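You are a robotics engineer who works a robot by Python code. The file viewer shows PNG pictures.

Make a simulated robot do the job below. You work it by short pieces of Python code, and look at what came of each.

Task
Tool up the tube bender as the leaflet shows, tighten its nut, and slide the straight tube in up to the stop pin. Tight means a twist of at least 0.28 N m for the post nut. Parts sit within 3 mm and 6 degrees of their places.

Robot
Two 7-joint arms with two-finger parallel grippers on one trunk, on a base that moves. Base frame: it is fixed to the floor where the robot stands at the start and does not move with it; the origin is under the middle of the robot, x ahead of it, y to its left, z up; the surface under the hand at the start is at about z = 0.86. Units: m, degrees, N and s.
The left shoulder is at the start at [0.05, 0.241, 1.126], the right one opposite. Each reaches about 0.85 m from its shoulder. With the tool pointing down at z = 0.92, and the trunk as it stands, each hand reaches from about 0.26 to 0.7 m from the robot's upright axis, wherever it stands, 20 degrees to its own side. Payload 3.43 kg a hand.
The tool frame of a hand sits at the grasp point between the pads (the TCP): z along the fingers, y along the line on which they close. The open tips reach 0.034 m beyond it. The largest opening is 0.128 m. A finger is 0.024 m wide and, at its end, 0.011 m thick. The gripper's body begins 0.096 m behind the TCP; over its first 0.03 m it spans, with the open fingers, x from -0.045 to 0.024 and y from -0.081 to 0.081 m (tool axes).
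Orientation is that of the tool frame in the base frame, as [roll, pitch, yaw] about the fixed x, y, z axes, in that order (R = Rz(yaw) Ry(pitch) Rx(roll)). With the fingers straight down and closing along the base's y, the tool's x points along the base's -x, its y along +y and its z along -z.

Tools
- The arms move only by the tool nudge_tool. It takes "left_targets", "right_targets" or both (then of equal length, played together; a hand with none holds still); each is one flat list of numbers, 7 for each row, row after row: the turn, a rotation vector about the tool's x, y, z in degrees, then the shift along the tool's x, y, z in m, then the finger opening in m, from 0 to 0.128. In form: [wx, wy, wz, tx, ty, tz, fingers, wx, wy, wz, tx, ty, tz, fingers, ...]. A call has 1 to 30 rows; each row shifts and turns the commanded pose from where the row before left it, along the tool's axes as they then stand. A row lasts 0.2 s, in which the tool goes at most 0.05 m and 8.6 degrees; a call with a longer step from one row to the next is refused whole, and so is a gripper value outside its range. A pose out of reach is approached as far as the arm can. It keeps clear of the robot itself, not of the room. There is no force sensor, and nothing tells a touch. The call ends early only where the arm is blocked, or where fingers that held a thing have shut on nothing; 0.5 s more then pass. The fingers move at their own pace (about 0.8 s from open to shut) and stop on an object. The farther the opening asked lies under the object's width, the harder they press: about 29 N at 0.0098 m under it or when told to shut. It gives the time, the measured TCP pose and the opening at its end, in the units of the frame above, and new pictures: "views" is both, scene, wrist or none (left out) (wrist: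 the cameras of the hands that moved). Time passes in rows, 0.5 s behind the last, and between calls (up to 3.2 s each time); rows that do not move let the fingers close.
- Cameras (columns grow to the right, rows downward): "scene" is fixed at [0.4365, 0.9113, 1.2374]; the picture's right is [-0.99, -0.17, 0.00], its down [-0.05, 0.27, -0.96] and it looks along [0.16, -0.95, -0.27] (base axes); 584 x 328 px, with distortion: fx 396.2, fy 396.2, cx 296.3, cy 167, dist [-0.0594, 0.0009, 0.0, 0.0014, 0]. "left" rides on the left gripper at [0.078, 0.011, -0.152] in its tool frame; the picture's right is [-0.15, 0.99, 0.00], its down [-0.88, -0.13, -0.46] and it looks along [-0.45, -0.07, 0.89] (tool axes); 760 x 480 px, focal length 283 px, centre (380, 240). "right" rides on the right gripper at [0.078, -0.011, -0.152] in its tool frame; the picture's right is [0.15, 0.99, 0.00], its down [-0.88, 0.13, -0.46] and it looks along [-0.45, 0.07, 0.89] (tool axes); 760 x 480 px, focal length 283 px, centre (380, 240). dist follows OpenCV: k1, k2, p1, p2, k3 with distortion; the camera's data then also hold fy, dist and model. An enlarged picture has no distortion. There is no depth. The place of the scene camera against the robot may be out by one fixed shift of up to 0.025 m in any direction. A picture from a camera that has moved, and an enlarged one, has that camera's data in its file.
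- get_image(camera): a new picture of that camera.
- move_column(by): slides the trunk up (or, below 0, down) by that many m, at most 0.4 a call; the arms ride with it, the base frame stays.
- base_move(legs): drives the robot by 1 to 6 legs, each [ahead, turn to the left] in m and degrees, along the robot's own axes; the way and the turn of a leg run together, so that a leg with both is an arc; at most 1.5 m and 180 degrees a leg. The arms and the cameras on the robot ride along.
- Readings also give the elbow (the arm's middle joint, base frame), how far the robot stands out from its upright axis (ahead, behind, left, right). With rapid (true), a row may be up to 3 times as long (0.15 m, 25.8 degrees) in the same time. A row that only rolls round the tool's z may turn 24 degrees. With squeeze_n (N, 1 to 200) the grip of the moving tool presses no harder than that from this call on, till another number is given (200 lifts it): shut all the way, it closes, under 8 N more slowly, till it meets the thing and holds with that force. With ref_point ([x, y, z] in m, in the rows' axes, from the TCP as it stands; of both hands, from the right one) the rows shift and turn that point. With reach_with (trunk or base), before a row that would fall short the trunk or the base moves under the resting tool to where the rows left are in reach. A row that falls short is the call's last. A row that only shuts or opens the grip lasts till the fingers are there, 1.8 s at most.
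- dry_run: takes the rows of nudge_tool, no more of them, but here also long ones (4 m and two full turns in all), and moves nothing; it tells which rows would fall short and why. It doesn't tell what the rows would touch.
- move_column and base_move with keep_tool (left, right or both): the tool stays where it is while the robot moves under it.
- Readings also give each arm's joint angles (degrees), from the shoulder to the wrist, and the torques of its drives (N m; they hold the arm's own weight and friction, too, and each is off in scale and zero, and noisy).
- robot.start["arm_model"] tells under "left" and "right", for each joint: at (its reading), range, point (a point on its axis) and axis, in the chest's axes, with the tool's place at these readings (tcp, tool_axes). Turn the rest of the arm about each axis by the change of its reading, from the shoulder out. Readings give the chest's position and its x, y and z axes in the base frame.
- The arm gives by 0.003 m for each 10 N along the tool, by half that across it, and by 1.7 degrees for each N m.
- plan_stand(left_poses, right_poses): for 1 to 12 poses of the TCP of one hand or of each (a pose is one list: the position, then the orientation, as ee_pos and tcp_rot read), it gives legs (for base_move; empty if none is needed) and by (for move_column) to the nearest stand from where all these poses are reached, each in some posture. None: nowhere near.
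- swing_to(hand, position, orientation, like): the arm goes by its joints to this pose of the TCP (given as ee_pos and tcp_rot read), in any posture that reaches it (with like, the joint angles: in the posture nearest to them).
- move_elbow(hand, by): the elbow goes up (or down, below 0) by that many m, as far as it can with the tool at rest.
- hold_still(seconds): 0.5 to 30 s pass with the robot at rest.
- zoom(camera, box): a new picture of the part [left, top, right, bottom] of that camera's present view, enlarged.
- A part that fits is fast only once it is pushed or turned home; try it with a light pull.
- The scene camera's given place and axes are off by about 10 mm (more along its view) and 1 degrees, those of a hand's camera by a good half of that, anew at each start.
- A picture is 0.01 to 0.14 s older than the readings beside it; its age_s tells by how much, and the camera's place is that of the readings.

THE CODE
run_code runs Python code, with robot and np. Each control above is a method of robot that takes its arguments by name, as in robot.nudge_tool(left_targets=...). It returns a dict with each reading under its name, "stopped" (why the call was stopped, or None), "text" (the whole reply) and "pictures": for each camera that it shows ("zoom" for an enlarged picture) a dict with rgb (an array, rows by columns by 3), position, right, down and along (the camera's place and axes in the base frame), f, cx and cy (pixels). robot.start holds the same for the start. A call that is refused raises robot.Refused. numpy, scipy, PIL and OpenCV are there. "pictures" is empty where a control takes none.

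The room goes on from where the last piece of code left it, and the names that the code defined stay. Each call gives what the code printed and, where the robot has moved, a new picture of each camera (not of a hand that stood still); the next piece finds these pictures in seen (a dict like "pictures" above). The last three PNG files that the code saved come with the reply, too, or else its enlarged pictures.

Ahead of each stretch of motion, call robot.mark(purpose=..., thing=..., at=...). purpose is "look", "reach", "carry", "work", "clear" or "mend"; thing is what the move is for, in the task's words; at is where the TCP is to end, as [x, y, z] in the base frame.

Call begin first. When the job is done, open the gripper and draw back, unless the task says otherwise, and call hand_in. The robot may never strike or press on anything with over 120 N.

Request:
begin()

```text
The code runs in /workdir/runs/start0.
time_s: 0.0
left_ee_pos: [0.2907, 0.0938, 1.1679]
left_tcp_rot: [-179.9, 0.0, -179.9]
left_finger_gap: 0.1279
left_joint angles: [117.4, 26.1, -64.1, 106.8, -51.8, 115.1, -84.4]
left_joint torques: [9.68, -0.37, 3.93, -3.66, -0.13, 0.16, -0.1]
left_elbow: [0.2987, 0.361, 1.266]
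right_ee_pos: [0.3966, -0.1895, 1.2252]
right_tcp_rot: [179.8, 0.1, 179.9]
right_finger_gap: 0.1279
right_joint angles: [137.8, 34.2, -95.7, 82.2, -51.7, 115.2, -125.0]
right_joint torques: [10.03, -1.83, 4.4, -2.81, -0.01, -0.01, -0.01]
right_elbow: [0.231, -0.3975, 1.3207]
trunk travel left (down, up): [-0.297, 0.104]
robot x, y, heading: [-0.0003, 0.0006, -0.0]
stands out: [0.445, 0.28, 0.427, 0.465]
chest position: [-0.0002, 0.0008, 1.125]
chest axes: [[1.0, 0.0, 0.0], [0.0, 1.0, 0.0], [0.0, 0.0, 1.0]]
at 0 s; pictures: scene, right, left
```

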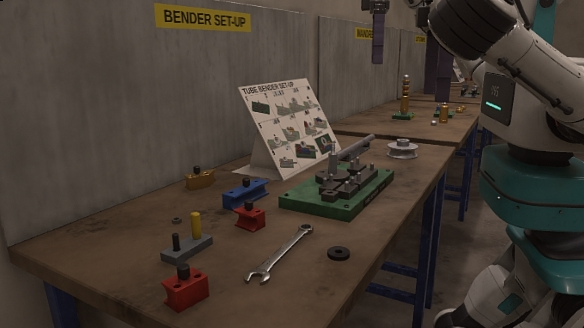

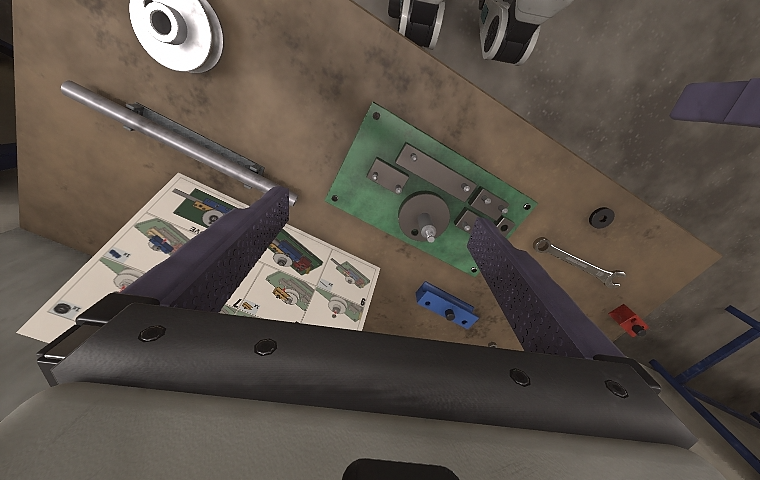

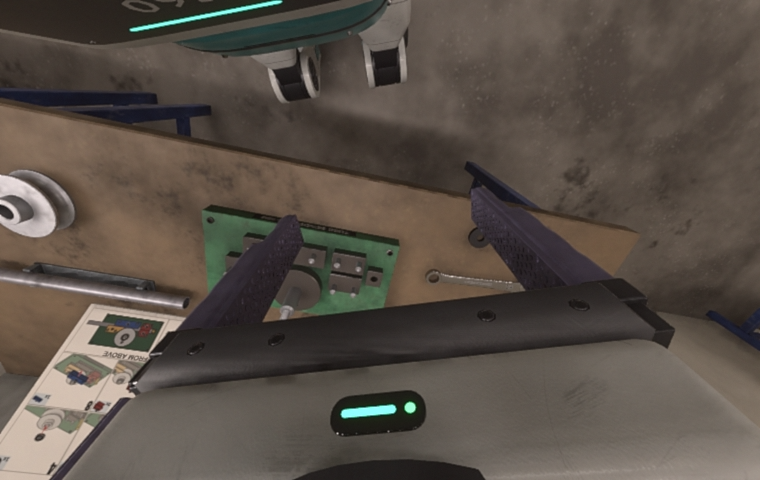

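```python
import numpy as np, cv2
from PIL import Image
print(robot.start.keys())
print(robot.start['arm_model'])
for k,p in robot.start['pictures'].items():
    print(k,{a:b for a,b in p.items() if a!='rgb'})
r=robot.zoom(camera='scene',box=[230,70,350,185])
print(r['text']); print({a:b for a,b in r['pictures']['zoom'].items() if a!='rgb'}, r['pictures']['zoom']['rgb'].shape)
```

```text
dict_keys(['stopped', 'text', 'time_s', 'left_ee_pos', 'left_tcp_rot', 'left_finger_gap', 'left_joint angles', 'left_joint torques', 'left_elbow', 'right_ee_pos', 'right_tcp_rot', 'right_finger_gap', 'right_joint angles', 'right_joint torques', 'right_elbow', 'trunk travel left (down, up)', 'robot x, y, heading', 'stands out', 'chest position', 'chest axes', 'pictures', 'arm_model'])
{'left': {'at': [117.43, 26.06, -64.12, 106.78, -51.75, 115.1, -84.4], 'range': [[-66.0, 170.0], [-23.0, 147.0], [-147.0, 147.0], [2.0, 144.0], [-164.0, 164.0], [-115.0, 115.0], [-172.0, 172.0]], 'point': [[0.05, 0.1768, 0.0], [0.05, 0.2412, 0.0], [0.1242, 0.282, 0.0385], [0.3002, 0.3612, 0.1397], [0.308, 0.2785, 0.1918], [0.2903, 0.0947, 0.2786], [0.2903, 0.0946, 0.2236]], 'axis': [[0.0, -1.0, 0.0], [-0.4606, 0.0, 0.8876], [-0.7973, -0.4394, -0.4138], [0.5847, -0.3921, -0.7102], [0.0868, 0.9007, -0.4258], [0.9954, -0.0956, 0.0006], [-0.0004, 0.0018, 1.0]], 'slides': [False, False, False, False, False, False, False], 'tcp': [0.2904, 0.0943, 0.0426], 'tool_axes': [[-1.0, -0.002, -0.0004], [-0.002, 1.0, -0.0018], [0.0004, -0.0018, -1.0]]}, 'right': {'at': [137.79, 34.21, -95.71, 82.24, -51.74, 115.16, -125.02], 'range': [[-66.0, 170.0], [-23.0, 147.0], [-147.0, 147.0], [2.0, 144.0], [-164.0, 164.0], [-115.0, 115.0], [-172.0, 172.0]], 'point': [[0.05, -0.1767, 0.0], [0.05, -0.2411, 0.0], [0.1017, -0.2934, 0.057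], [0.2312, -0.399, 0.1968], [0.291, -0.3414, 0.249], [0.3972, -0.1906, 0.3362], [0.3972, -0.1905, 0.2812]], 'axis': [[0.0, -1.0, 0.0], [0.7407, 0.0, -0.6719], [0.5556, -0.5623, 0.6125], [-0.6994, 0.0822, 0.7099], [0.5205, 0.7393, 0.4272], [-0.8177, 0.5757, -0.0001], [0.0013, 0.0017, -1.0]], 'slides': [False, False, False, False, False, False, False], 'tcp': [0.3975, -0.1902, 0.1002], 'tool_axes': [[-1.0, 0.0023, -0.0013], [0.0023, 1.0, 0.0017], [0.0013, 0.0017, -1.0]]}}
scene {'position': array([0.4365, 0.9113, 1.2374]), 'right': array([-0.9858, -0.1679,  0.    ]), 'down': array([-0.0461,  0.2705, -0.9616]), 'along': array([ 0.1614, -0.948 , -0.2744]), 'f': 396.2, 'cx': 296.3, 'cy': 167.0, 'fy': 396.2, 'dist': array([-0.0594,  0.0009,  0.    ,  0.0014,  0.    ]), 'model': 'radial', 'age_s': 0.088}
right {'position': array([ 0.3199, -0.2019,  1.3785]), 'right': array([-0.1436,  0.9897,  0.0015]), 'down': array([0.8809, 0.1271, 0.4558]), 'along': array([ 0.4509,  0.0667, -0.8901]), 'f': 283.1, 'cx': 380.0, 'cy': 240.0, 'age_s': 0.027}
left {'position': array([0.2127, 0.1065, 1.3213]), 'right': array([ 0.1437,  0.9896, -0.0021]), 'down': array([ 0.8803, -0.1269,  0.4571]), 'along': array([ 0.452 , -0.0675, -0.8894]), 'f': 283.1, 'cx': 380.0, 'cy': 240.0, 'age_s': 0.027}
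2.83 times; it has an f, cx and cy of its own
{'position': array([0.4365, 0.9113, 1.2374]), 'right': array([-0.9858, -0.1679,  0.    ]), 'down': array([-0.0461,  0.2705, -0.9616]), 'along': array([ 0.1614, -0.948 , -0.2744]), 'f': 1121.9, 'cx': 310.0, 'cy': 276.3, 'age_s': 0.088} (327, 584, 3)
at 0 s; pictures: 002_zoom.png
```

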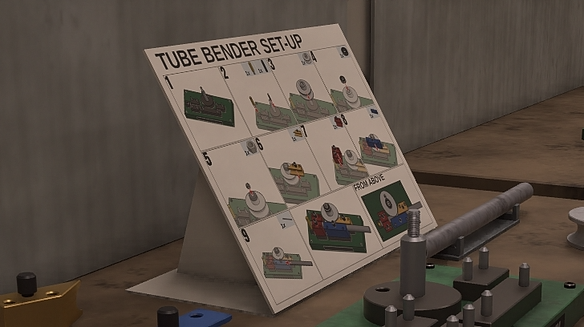

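```python
def Z(cam,box):
    return robot.zoom(camera=cam,box=[float(b) for b in box])['pictures']['zoom']
def save(a,name,s=1):
    a=a['rgb'] if isinstance(a,dict) else a
    if s!=1: a=cv2.resize(a,None,fx=s,fy=s,interpolation=cv2.INTER_CUBIC)
    Image.fromarray(a).save(name)
z1=Z('scene',[240,76,337,131]); z2=Z('scene',[250,125,347,180])
save(np.vstack([z1['rgb'],z2['rgb']]),'a.png',2)
z3=Z('right',[130,165,290,265]); save(np.ascontiguousarray(z3['rgb'][::-1,::-1]),'b.png',1.5)
z4=Z('right',[225,225,385,335]); save(np.ascontiguousarray(z4['rgb'][::-1,::-1]),'c.png',1.5)
```

```text
at 0 s; pictures: a.png, b.png, c.png
```

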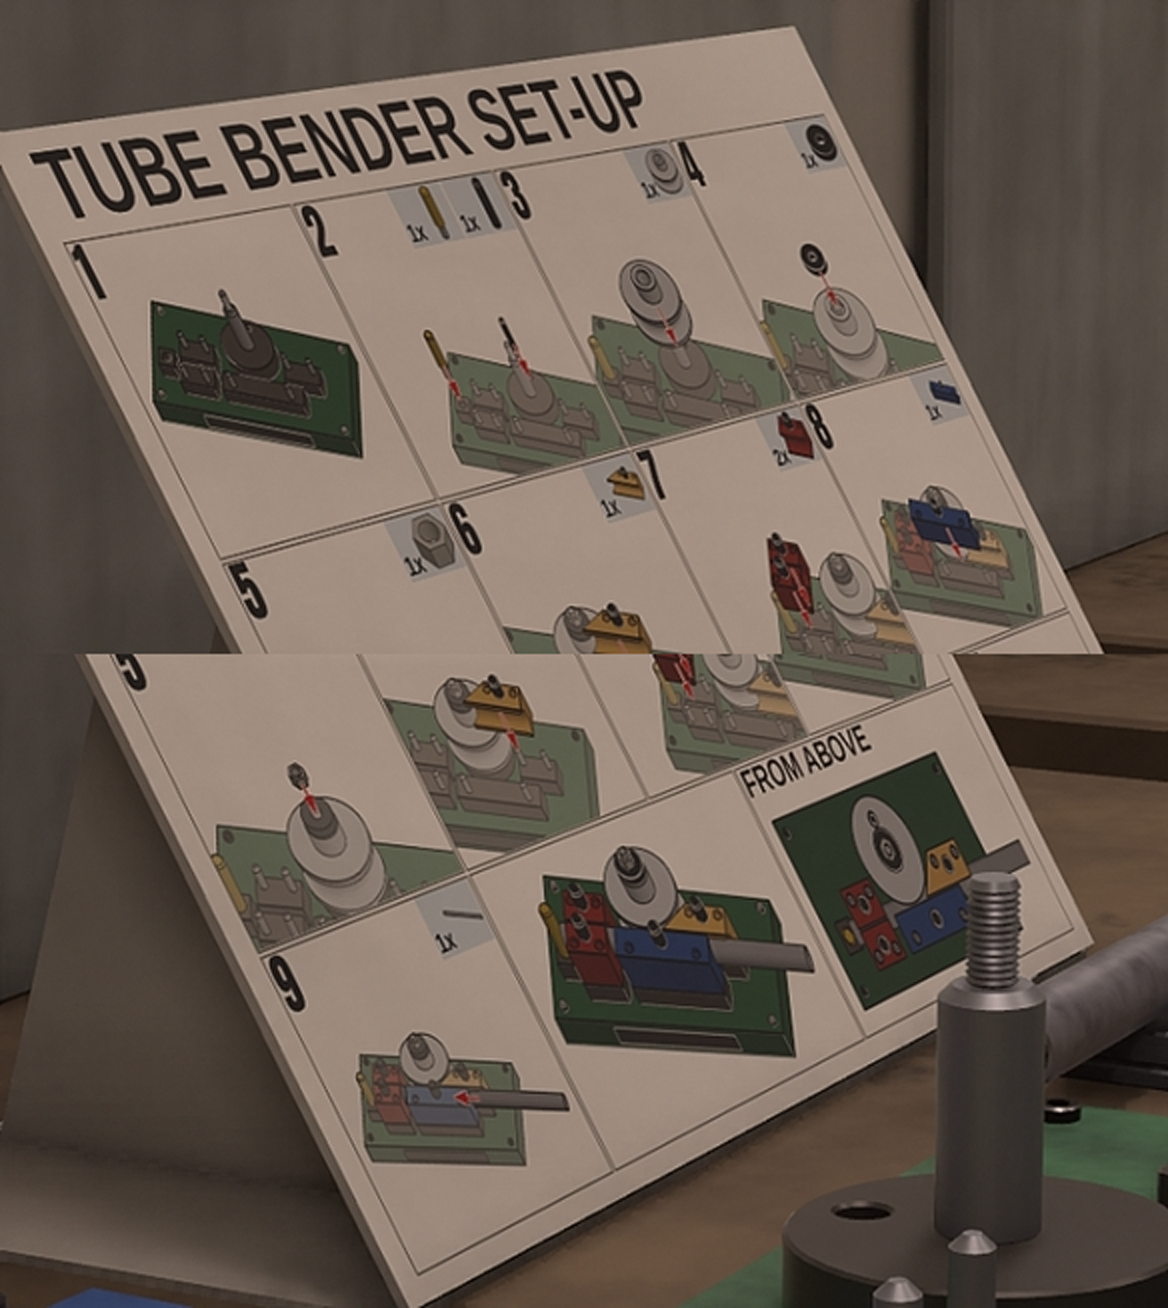

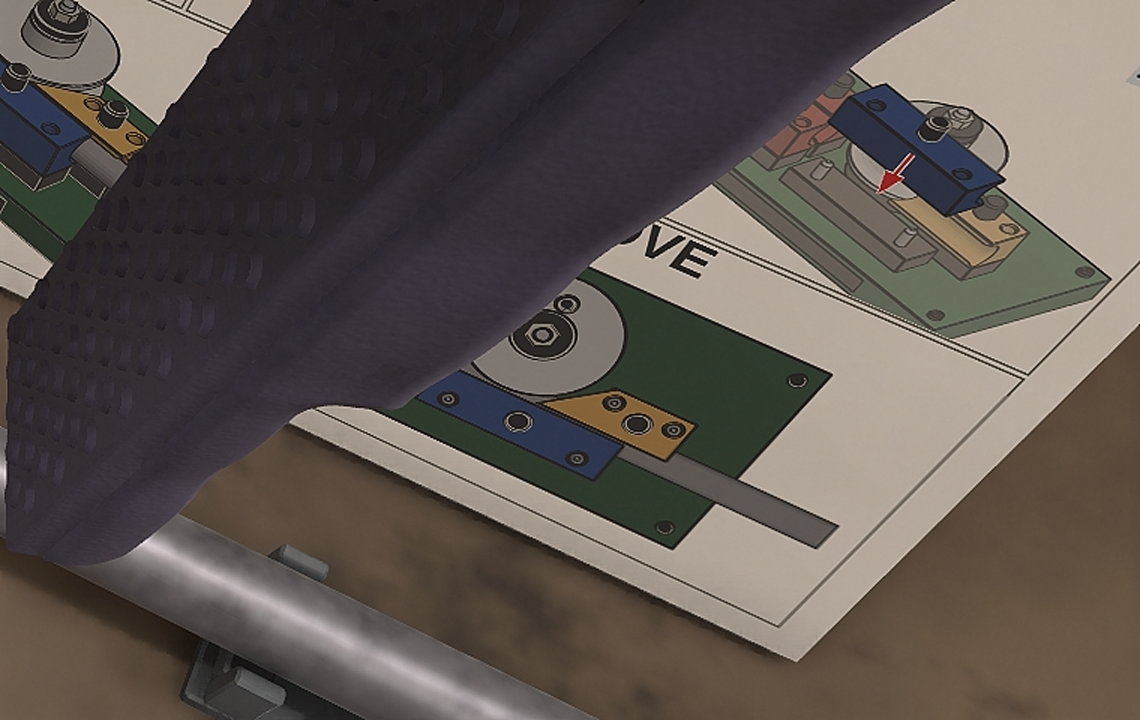

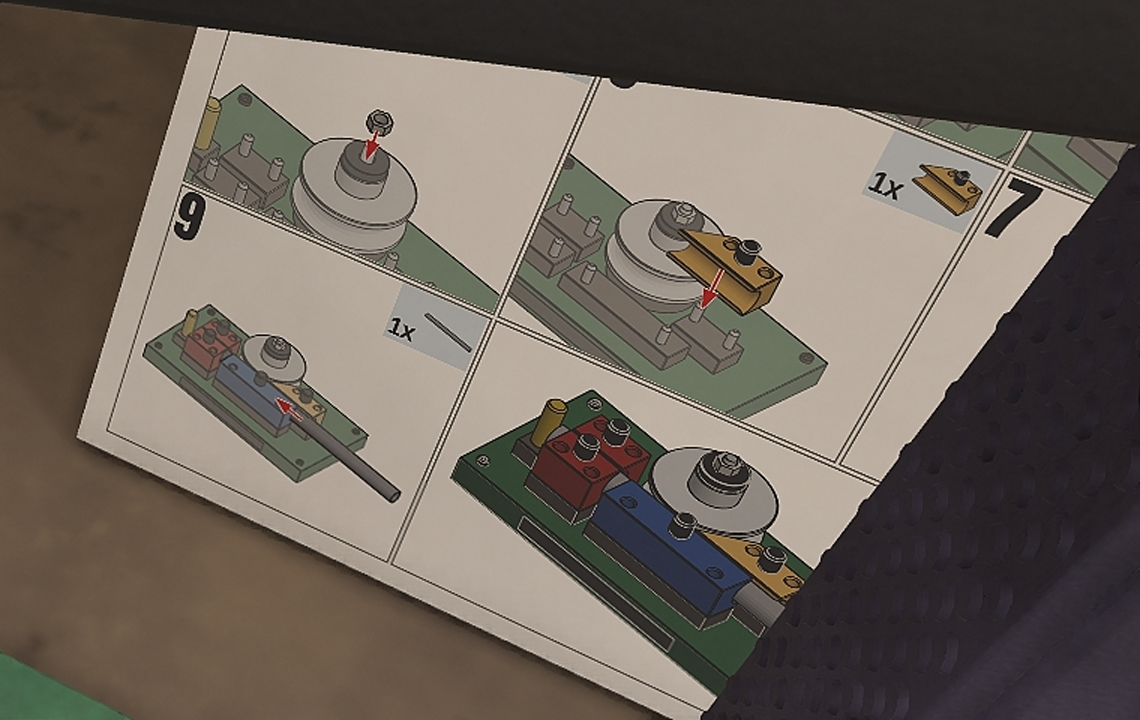

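```python
z1=Z('scene',[140,200,237,255]); z2=Z('scene',[140,255,237,315]); z3=Z('scene',[175,158,282,218]); z4=Z('scene',[200,185,297,240])
save(np.vstack([np.hstack([z1['rgb'],z2['rgb']]),np.hstack([z3['rgb'],z4['rgb']])]),'a.png',1.3)
z1=Z('scene',[275,145,400,225]); z2=Z('scene',[330,125,427,180]); z3=Z('scene',[235,215,360,290]); z4=Z('scene',[300,150,397,205])
save(np.vstack([np.hstack([z1['rgb'],z2['rgb']]),np.hstack([z3['rgb'],z4['rgb']])]),'b.png',1.3)
z=Z('right',[320,95,545,285]); save(z,'c.png',2)
```

```text
at 0 s; pictures: a.png, b.png, c.png
```

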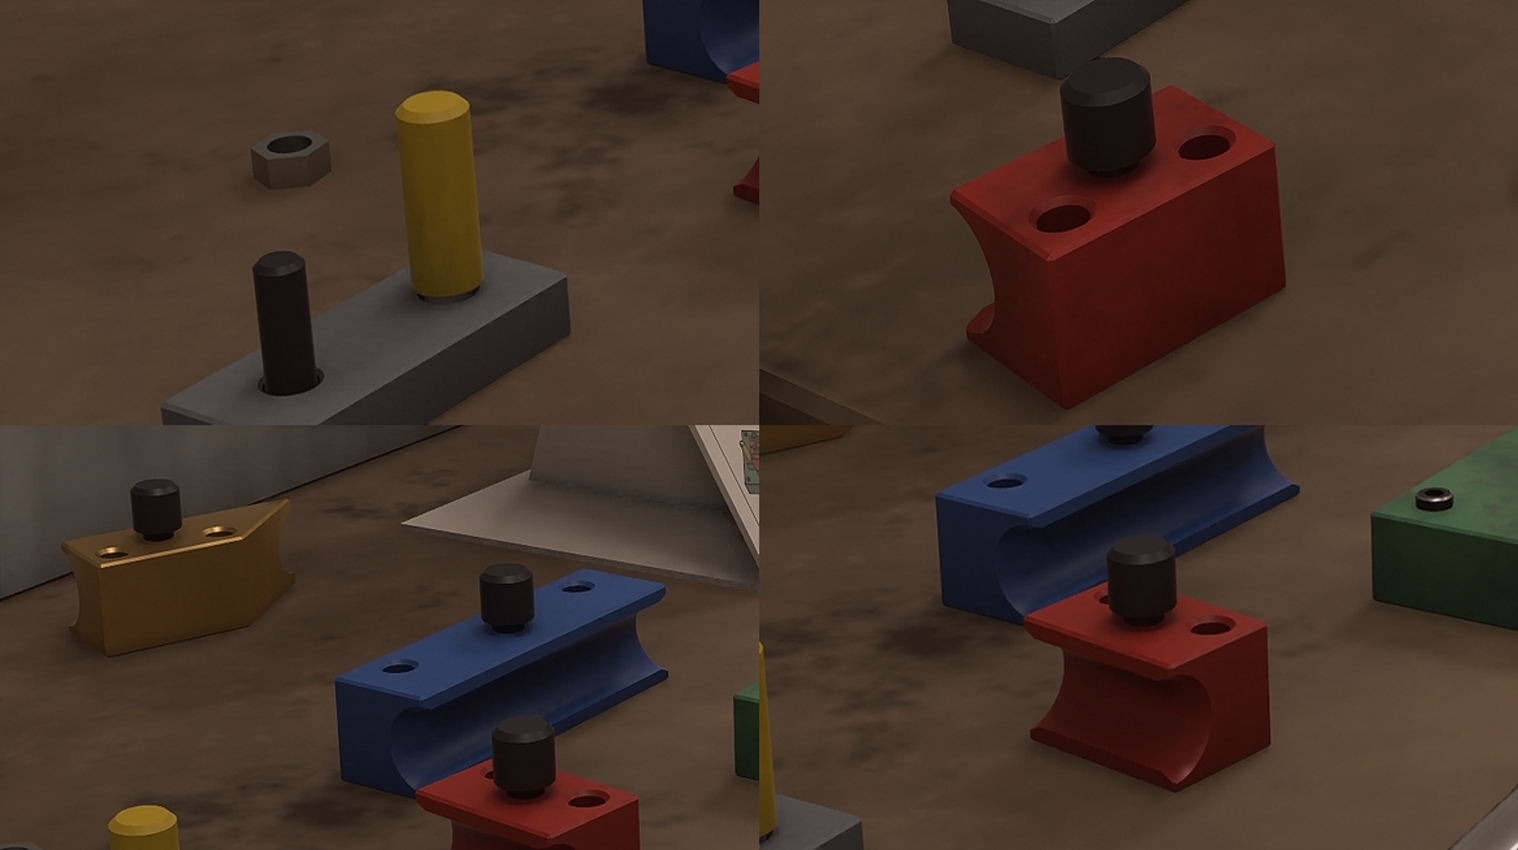

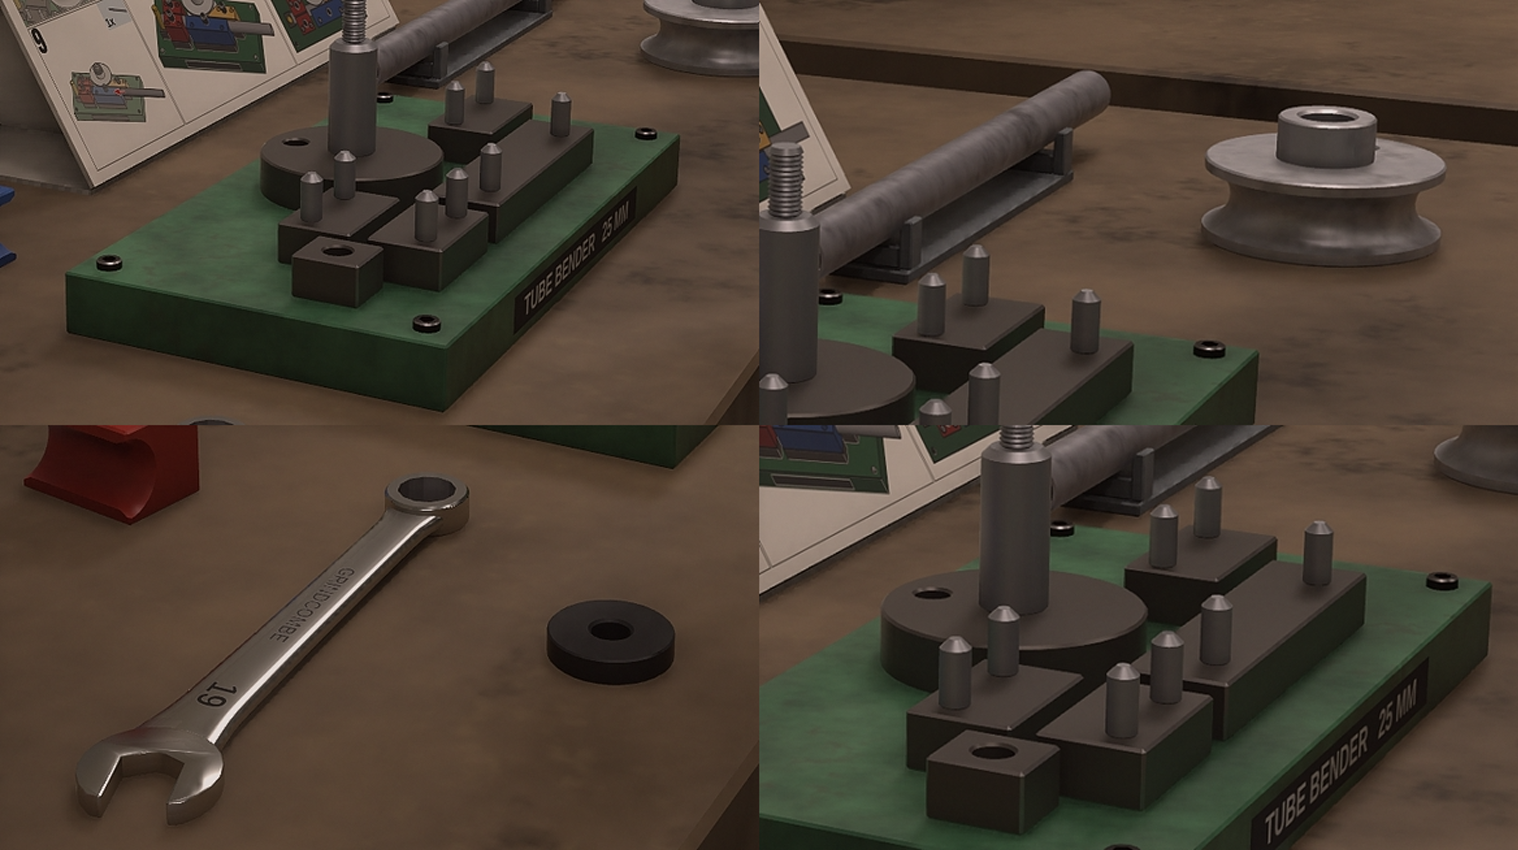

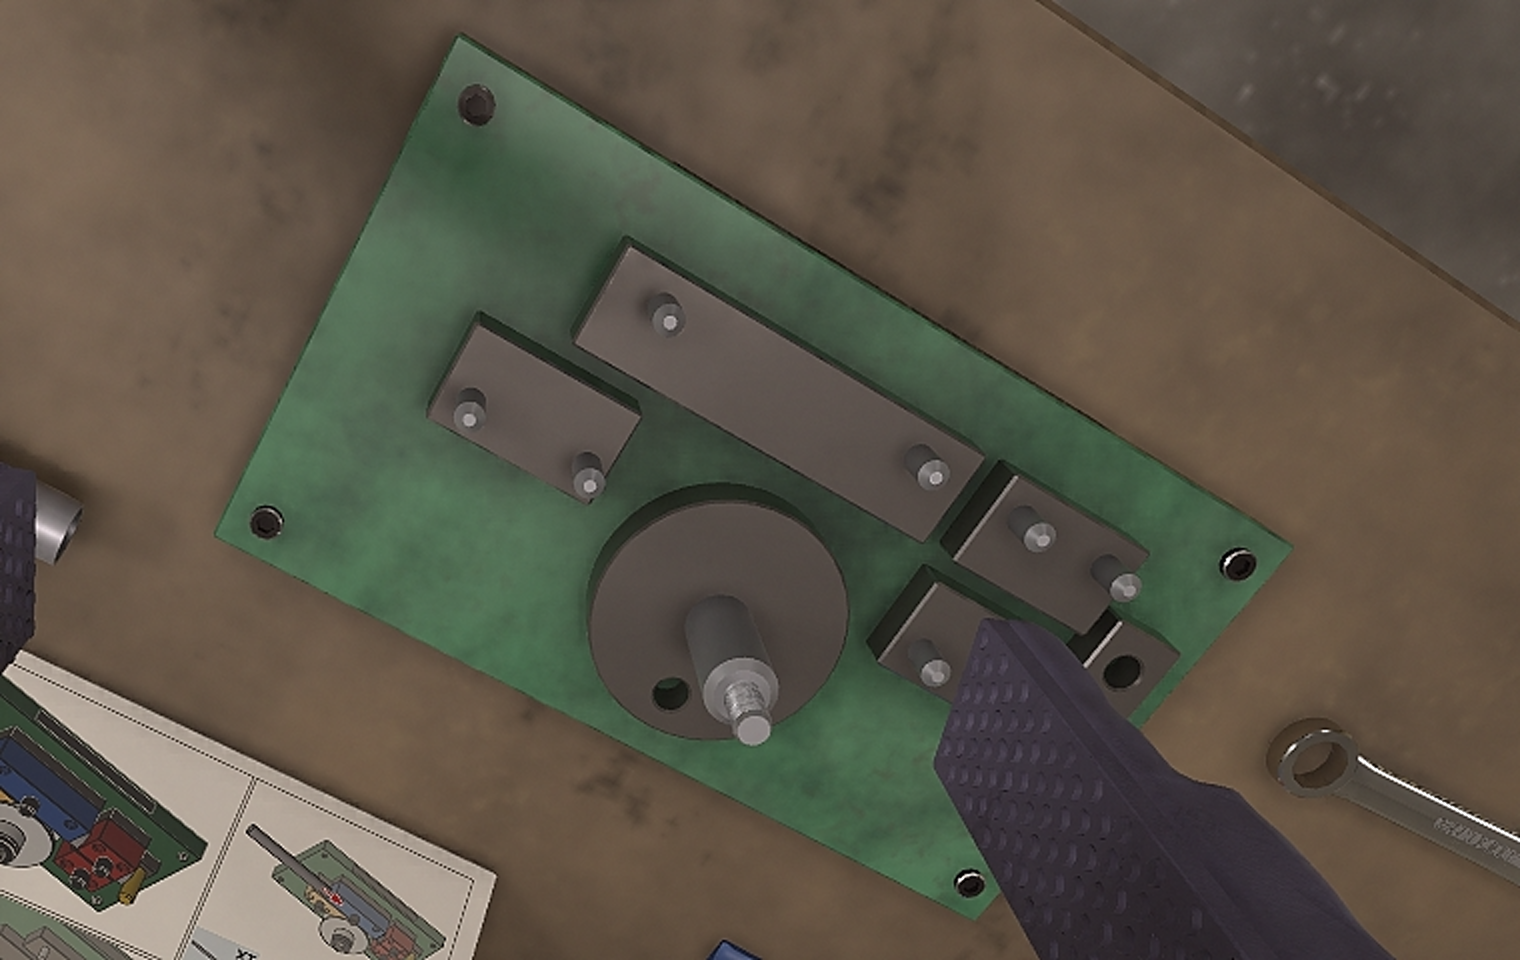

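```python
import pickle, time
from scipy.spatial.transform import Rotation as Rot
from scipy.optimize import least_squares
np.set_printoptions(precision=4,suppress=True,linewidth=160)
ST={k:v for k,v in robot.start.items()}
def upd(r):
    for k,v in r.items():
        if k!='pictures': ST[k]=v
    return r
def pose(h):
    return np.array(ST[h+'_ee_pos'],float), Rot.from_euler('xyz',ST[h+'_tcp_rot'],degrees=True).as_matrix()
CAMS={'scene':(584,328,396.2,296.3,167.),'left':(760,480,283.1,380.,240.),'right':(760,480,283.1,380.,240.)}
def mosaic(cam,box,s=6):
    W,H,f,cx,cy=CAMS[cam]
    l,t,r_,b=box
    F=f*s; CX=(cx-l)*s; CY=(cy-t)*s
    out=np.zeros((int((b-t)*s),int((r_-l)*s),3),np.uint8)
    tw,th=W/s,H/s
    nx=max(1,int(np.ceil((r_-l-tw)/(tw*0.93)-1e-6))+1); ny=max(1,int(np.ceil((b-t-th)/(th*0.93)-1e-6))+1)
    for y in np.linspace(t,max(t,b-th),ny):
        for x in np.linspace(l,max(l,r_-tw),nx):
            x=min(x,W-tw); y=min(y,H-th)
            z=Z(cam,[x,y,x+tw,y+th])
            k=F/z['f']
            M=np.array([[k,0,CX-k*z['cx']],[0,k,CY-k*z['cy']]])
            w=cv2.warpAffine(z['rgb'],M,out.shape[1::-1],flags=cv2.INTER_CUBIC)
            m=cv2.warpAffine(np.ones(z['rgb'].shape[:2],np.uint8),M,out.shape[1::-1],flags=cv2.INTER_NEAREST)
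            m=cv2.erode(m,np.ones((5,5),np.uint8))
            out[m>0]=w[m>0]
    p=dict(z); p.update(rgb=out,f=F,cx=CX,cy=CY,cam=cam)
    if cam!='scene': p['tcp']=pose(cam)
    return p
def view(p,box=None,name='v.png',s=None,grid=50,gain=1.0,marks=()):
    a=p['rgb']
    if box is None: box=[0,0,a.shape[1],a.shape[0]]
    l,t,r_,b=[int(v) for v in box]; l=max(l,0); t=max(t,0)
    c=a[t:b,l:r_]
    if s is None: s=min(1400/c.shape[1],1000/c.shape[0])
    c=cv2.resize(c,None,fx=s,fy=s,interpolation=cv2.INTER_CUBIC if s>1 else cv2.INTER_AREA)
    if gain!=1: c=(255*np.clip(c/255.*gain,0,1)**0.8).astype(np.uint8)
    c=np.ascontiguousarray(c)
    if grid:
        for x in range(-(-l//grid)*grid,r_,grid):
            X=int((x-l+.5)*s); cv2.line(c,(X,0),(X,8),(0,255,255),1); cv2.putText(c,str(x),(X+2,18),0,.4,(0,255,255),1)
            for y in range(-(-t//grid)*grid,b,grid):
                Y=int((y-t+.5)*s); cv2.circle(c,(X,Y),1,(0,255,255),-1)
        for y in range(-(-t//grid)*grid,b,grid):
            Y=int((y-t+.5)*s); cv2.line(c,(0,Y),(8,Y),(0,255,255),1); cv2.putText(c,str(y),(10,Y+4),0,.4,(0,255,255),1)
    for m in marks:
        m=np.atleast_2d(m)
        P=((m[:,:2]-[l,t]+.5)*s-.5)
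        if len(P)==1: cv2.drawMarker(c,(int(round(P[0,0])),int(round(P[0,1]))),(0,255,0),cv2.MARKER_CROSS,9,1)
        else: cv2.polylines(c,[np.round(P*16).astype(np.int32)],False,(0,255,0),1,cv2.LINE_AA,4)
    if name: Image.fromarray(c).save(name)
    return c
t0=time.time()
S0=mosaic('scene',[140,70,430,320]); R0=mosaic('right',[40,0,660,360]); L0=mosaic('left',[0,160,540,330])
print(time.time()-t0, S0['rgb'].shape,R0['rgb'].shape,L0['rgb'].shape)
view(S0,[800,420,1560,940],'a.png',gain=1.5)
view(R0,[1700,580,3020,1700],'b.png',grid=100,gain=1.2)
view(L0,[1180,250,2440,960],'c.png',grid=100,gain=1.2)
```

```text
54.502140283584595 (1500, 1740, 3) (2160, 3720, 3) (1020, 3240, 3)
at 0 s; pictures: a.png, b.png, c.png
```

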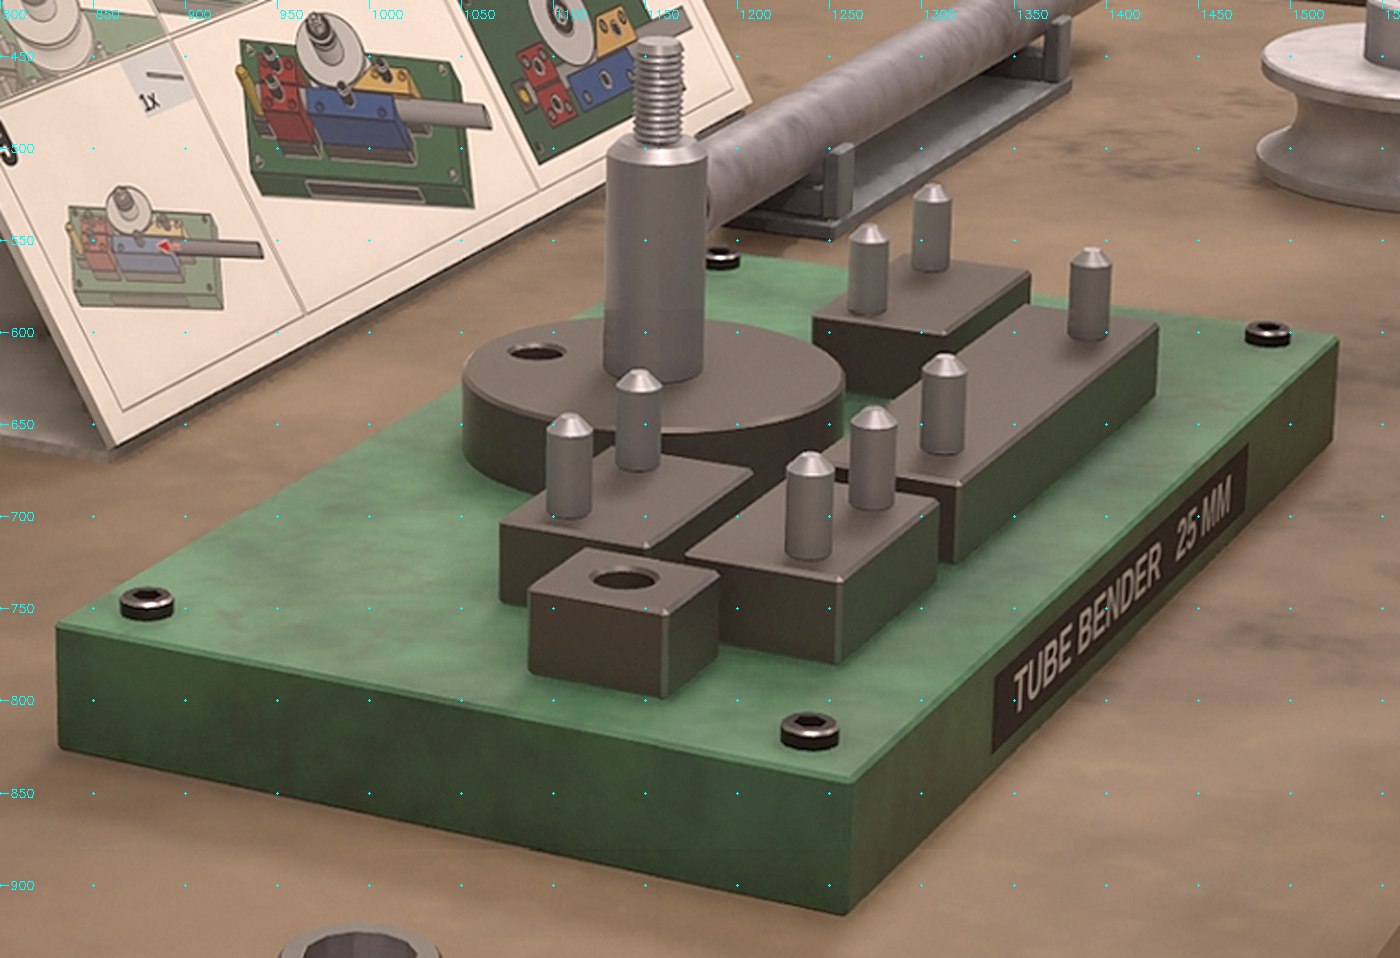

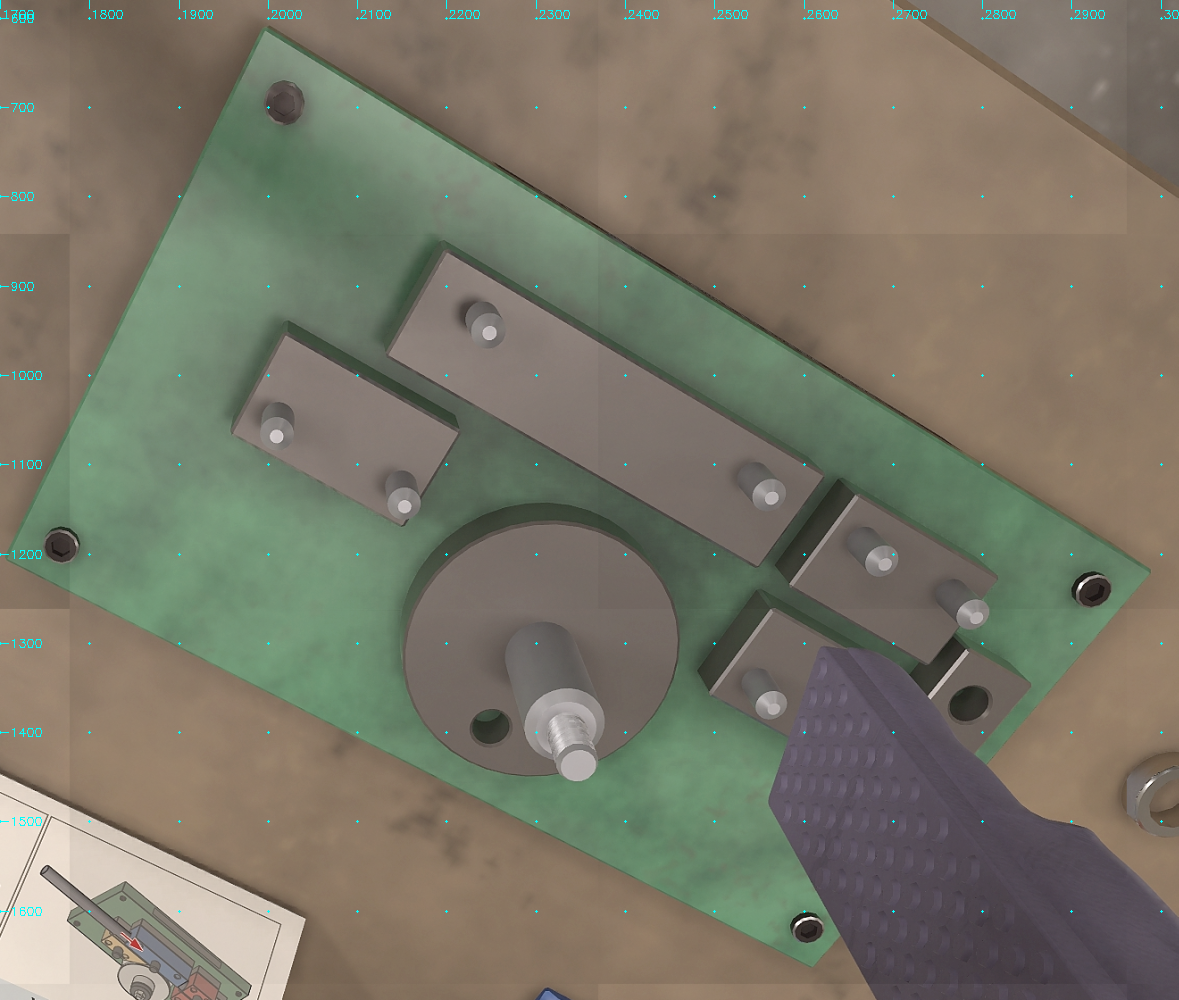

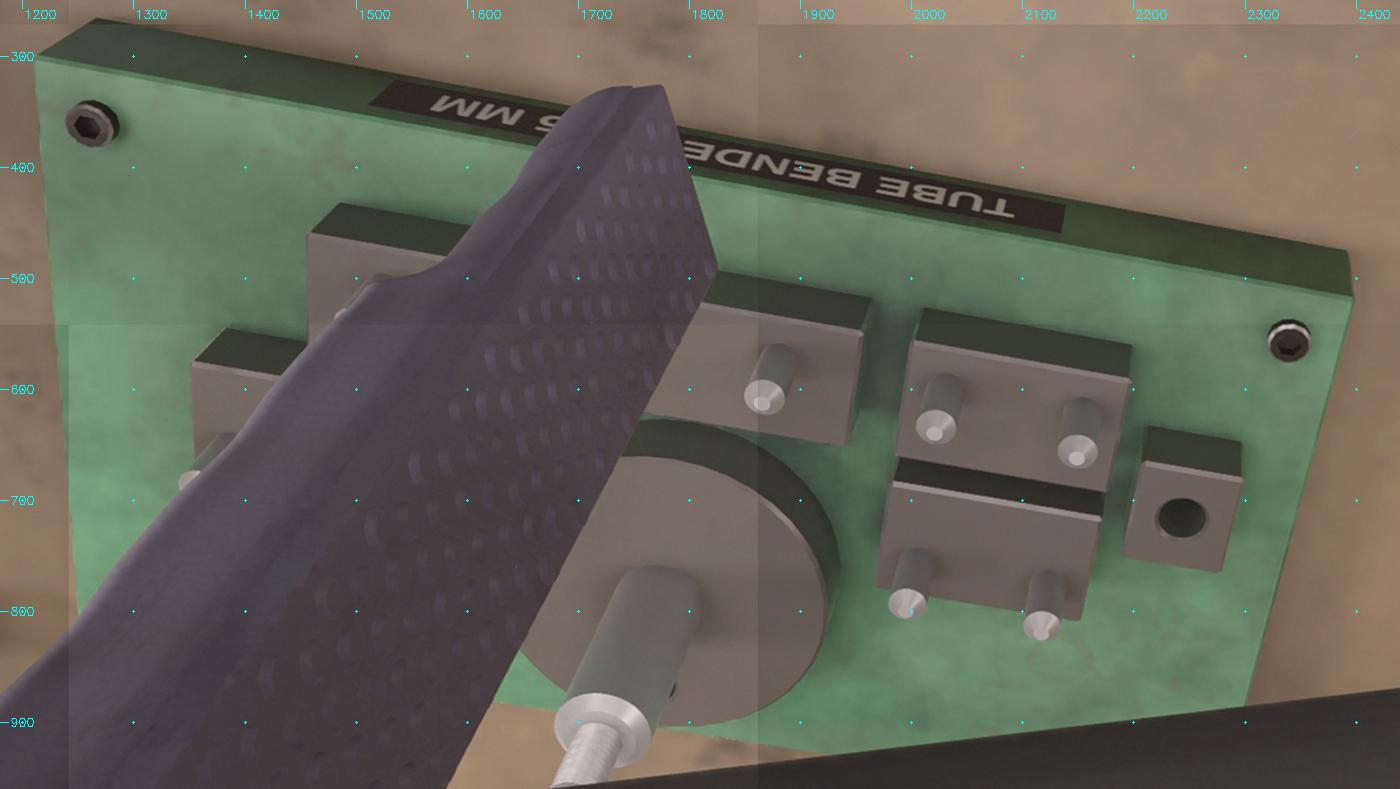

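```python
PICS={'S0':S0,'R0':R0,'L0':L0}; OBS={}
def addobs(pn,box,s,d,sig=1.0):
    for k,(x,y) in d.items():
        OBS[(pn,k)]=(np.array([(x+.5)/s-.5+box[0],(y+.5)/s-.5+box[1]]),sig)
addobs('S0',[800,420],1400/760,dict(post=(659,41),w2=(933,185),w1=(869,226),p2=(1091,250),p1=(944,355),c1=(873,407),c2=(811,454),d1=(639,371),d2=(569,415),hs=(624,578),hd=(537,351),A=(1268,328),B=(810,724),C=(147,597),D=(721,253),cA=(1338,337),cB=(853,781),cC=(56,625)))
addobs('R0',[1700,580],1000/1120,dict(post=(578,765),w2=(276,436),w1=(404,506),p2=(489,332),p1=(771,497),c1=(885,564),c2=(976,618),d1=(773,708),hs=(970,703),hd=(490,727),A=(285,103),B=(1093,591),C=(808,929),D=(61,546),cA=(265,27),cB=(1151,571),cC=(814,967)))
addobs('L0',[1180,250],1400/1260,dict(p1=(762,403),c1=(934,433),c2=(1076,458),d1=(905,610),d2=(1041,633),hs=(1182,518),A=(88,127),B=(1289,344),cA=(35,55),cB=(1355,298)))
CAL={'scene':np.zeros(6),'left':np.zeros(6),'right':np.zeros(6)}; PN={}; PT={}
def camof(p,cal=None,pn=None):
    R=np.array([p['right'],p['down'],p['along']]).T
    u,_,vt=np.linalg.svd(R); R=u@vt
    c=np.array(p['position'],float)
    d=(cal or CAL)[p['cam']]
    c=c+R@d[:3]; R=R@Rot.from_rotvec(d[3:]).as_matrix()
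    if pn is None: pn=PN.get(p.get('name'))
    if pn is not None and p['cam']!='scene':
        t=p['tcp'][0]; Q=Rot.from_rotvec(pn[3:]).as_matrix()
        c=t+Q@(c-t)+pn[:3]; R=Q@R
    return c,R
def proj(p,X,cr=None):
    c,R=cr or camof(p); Y=(np.asarray(X,float)-c)@R
    return np.stack([p['f']*Y[...,0]/Y[...,2]+p['cx'],p['f']*Y[...,1]/Y[...,2]+p['cy']],-1)
def ray(p,uv):
    c,R=camof(p); d=R@np.array([(uv[0]-p['cx'])/p['f'],(uv[1]-p['cy'])/p['f'],1]); return c,d/np.linalg.norm(d)
def onz(p,uv,z):
    c,d=ray(p,uv); return c+d*(z-c[2])/d[2]
def tri(rs):
    A=sum(np.eye(3)-np.outer(d,d) for c,d in rs); b=sum((np.eye(3)-np.outer(d,d))@c for c,d in rs)
    return np.linalg.solve(A,b)
LEVEL=[['w2','w1','p2','p1','c1','c2','d1','d2'],['A','B','C','D'],['cA','cB','cC','cD'],['hs','hd']]
EXTRA=[]
def bundle(verbose=True):
    for n,p in PICS.items(): p['name']=n
    names=sorted({k for (_,k) in OBS if sum(1 for (_,j) in OBS if j==k)>=2})
    hp=[n for n,p in PICS.items() if p['cam']!='scene' and any(a==n for a,_ in OBS)]
    X0=[PT[k] if k in PT else tri([ray(PICS[a],OBS[(a,j)][0]) for (a,j) in OBS if j==k]) for k in names]
    x0=np.concatenate([CAL['scene'],CAL['left'],CAL['right']]+[PN.get(n,np.zeros(6)) for n in hp]+X0)
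    idx={k:i for i,k in enumerate(names)}
    per={n:[(idx[k],o[0],o[1]) for (a,k),o in OBS.items() if a==n and k in idx] for n in PICS}
    per={n:(np.array([a for a,_,_ in v]),np.array([b for _,b,_ in v]),np.array([c for _,_,c in v])) for n,v in per.items() if v}
    def un(x):
        cal={'scene':x[:6],'left':x[6:12],'right':x[12:18]}
        pn={n:x[18+6*i:24+6*i] for i,n in enumerate(hp)}
        return cal,pn,x[18+6*len(hp):].reshape(-1,3)
    def res(x):
        cal,pn,X=un(x); r=[]
        for n,(i,uv,sg) in per.items():
            p=PICS[n]; r.append(((proj(p,X[i],camof(p,cal,pn.get(n)))-uv)/sg[:,None]).ravel())
        r.append(cal['scene']/np.array([.015,.015,.025,.017,.017,.017]))
        for h in('left','right'): r.append(cal[h]/np.array([.004,.004,.006,.008,.008,.008]))
        for n in hp: r.append(pn[n]/np.array([.0004]*3+[.0015]*3))
        for g in LEVEL:
            z=np.array([X[idx[k],2] for k in g if k in idx])
            if len(z)>1: r.append((z-z.mean())/.0002)
        for fn in EXTRA: r.append(fn(cal,pn,{k:X[i] for k,i in idx.items()}))
        return np.concatenate(r)
    s=least_squares(res,x0,x_scale=.001,loss='soft_l1',f_scale=2.)
    cal,pn,X=un(s.x); CAL.update(cal); PN.update(pn); PT.update({k:X[i] for k,i in idx.items()})
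    sd=np.sqrt(np.diag(np.linalg.inv(s.jac.T@s.jac)))
    global SD; SD={k:un(sd)[2][i] for k,i in idx.items()}
    if verbose:
        for h in cal: print(h,cal[h][:3]*1e3,np.degrees(cal[h][3:]),'sd',un(sd)[0][h][:3]*1e3)
        for n,(i,uv,sg) in per.items():
            e=np.linalg.norm(proj(PICS[n],X[i])-uv,axis=1); print(n,'rms %.2f'%np.sqrt((e**2).mean()),'worst',names[i[e.argmax()]],'%.1f'%e.max(), (np.round(pn[n][:3]*1e3,2),np.round(np.degrees(pn[n][3:]),2)) if n in pn else '')
    return names
for k in bundle(): print(k,PT[k],SD[k]*1e3)
view(S0,[50,500,850,1480],'a.png',s=1.2,gain=1.5)
view(R0,[2200,1150,3720,2160],'b.png',s=1,grid=100,gain=1.2)
view(R0,[50,0,1650,1300],'c.png',s=.9,grid=100,gain=1.0)
```

```text
scene [-1.0264 14.0016  6.0505] [-0.479   0.5112  0.6192] sd [ 7.4407  7.0188 13.3626]
left [-0.7952  0.943  -8.6437] [ 0.1846 -0.0959  0.326 ] sd [3.4021 3.2763 5.3306]
right [ 0.4803 -0.4049  5.9499] [ 0.0911 -0.0037 -0.5224] sd [3.7021 3.18   5.2411]
S0 rms 0.48 worst cB 0.9 
R0 rms 0.43 worst cB 0.8 (array([ 0.01,  0.01, -0.02]), array([-0.01,  0.  ,  0.01]))
L0 rms 0.46 worst A 0.9 (array([-0.01, -0.01,  0.03]), array([ 0.  ,  0.01, -0.01]))
A [ 0.3511 -0.2036  0.8926] [3.9283 4.1742 7.9129]
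B [0.4583 0.0861 0.8925] [4.3624 3.9816 7.9124]
C [0.6028 0.0324 0.8925] [5.7948 3.9095 7.9119]
D [ 0.4953 -0.2571  0.8926] [4.9685 4.7989 7.9137]
c1 [ 0.4488 -0.003   0.9308] [4.2415 3.4318 7.4457]
c2 [0.4613 0.0307 0.9308] [4.3392 3.5799 7.4468]
cA [ 0.3323 -0.212   0.8883] [3.9009 4.2571 7.9619]
cB [0.4495 0.105  0.8884] [4.3102 4.1248 7.9629]
cC [0.6214 0.0417 0.8884] [6.015  4.0023 7.9619]
d1 [ 0.5011 -0.0226  0.9308] [4.6959 3.4934 7.4534]
d2 [0.5138 0.0113 0.9308] [4.8263 3.6286 7.4544]
hd [ 0.5315 -0.1063  0.9087] [5.0787 3.6584 7.7192]
hs [0.4982 0.0511 0.9087] [4.6814 3.7936 7.7206]
p1 [ 0.4339 -0.0433  0.9307] [4.1439 3.3547 7.4451]
p2 [ 0.3992 -0.1369  0.9307] [4.011  3.6094 7.4514]
post [ 0.5029 -0.0957  0.9893] [4.7281 3.461  6.8222]
w1 [ 0.4533 -0.1516  0.9307] [4.3943 3.7468 7.4515]
w2 [ 0.4381 -0.1927  0.9308] [4.3377 4.0465 7.4521]
at 0 s; pictures: a.png, b.png, c.png
```

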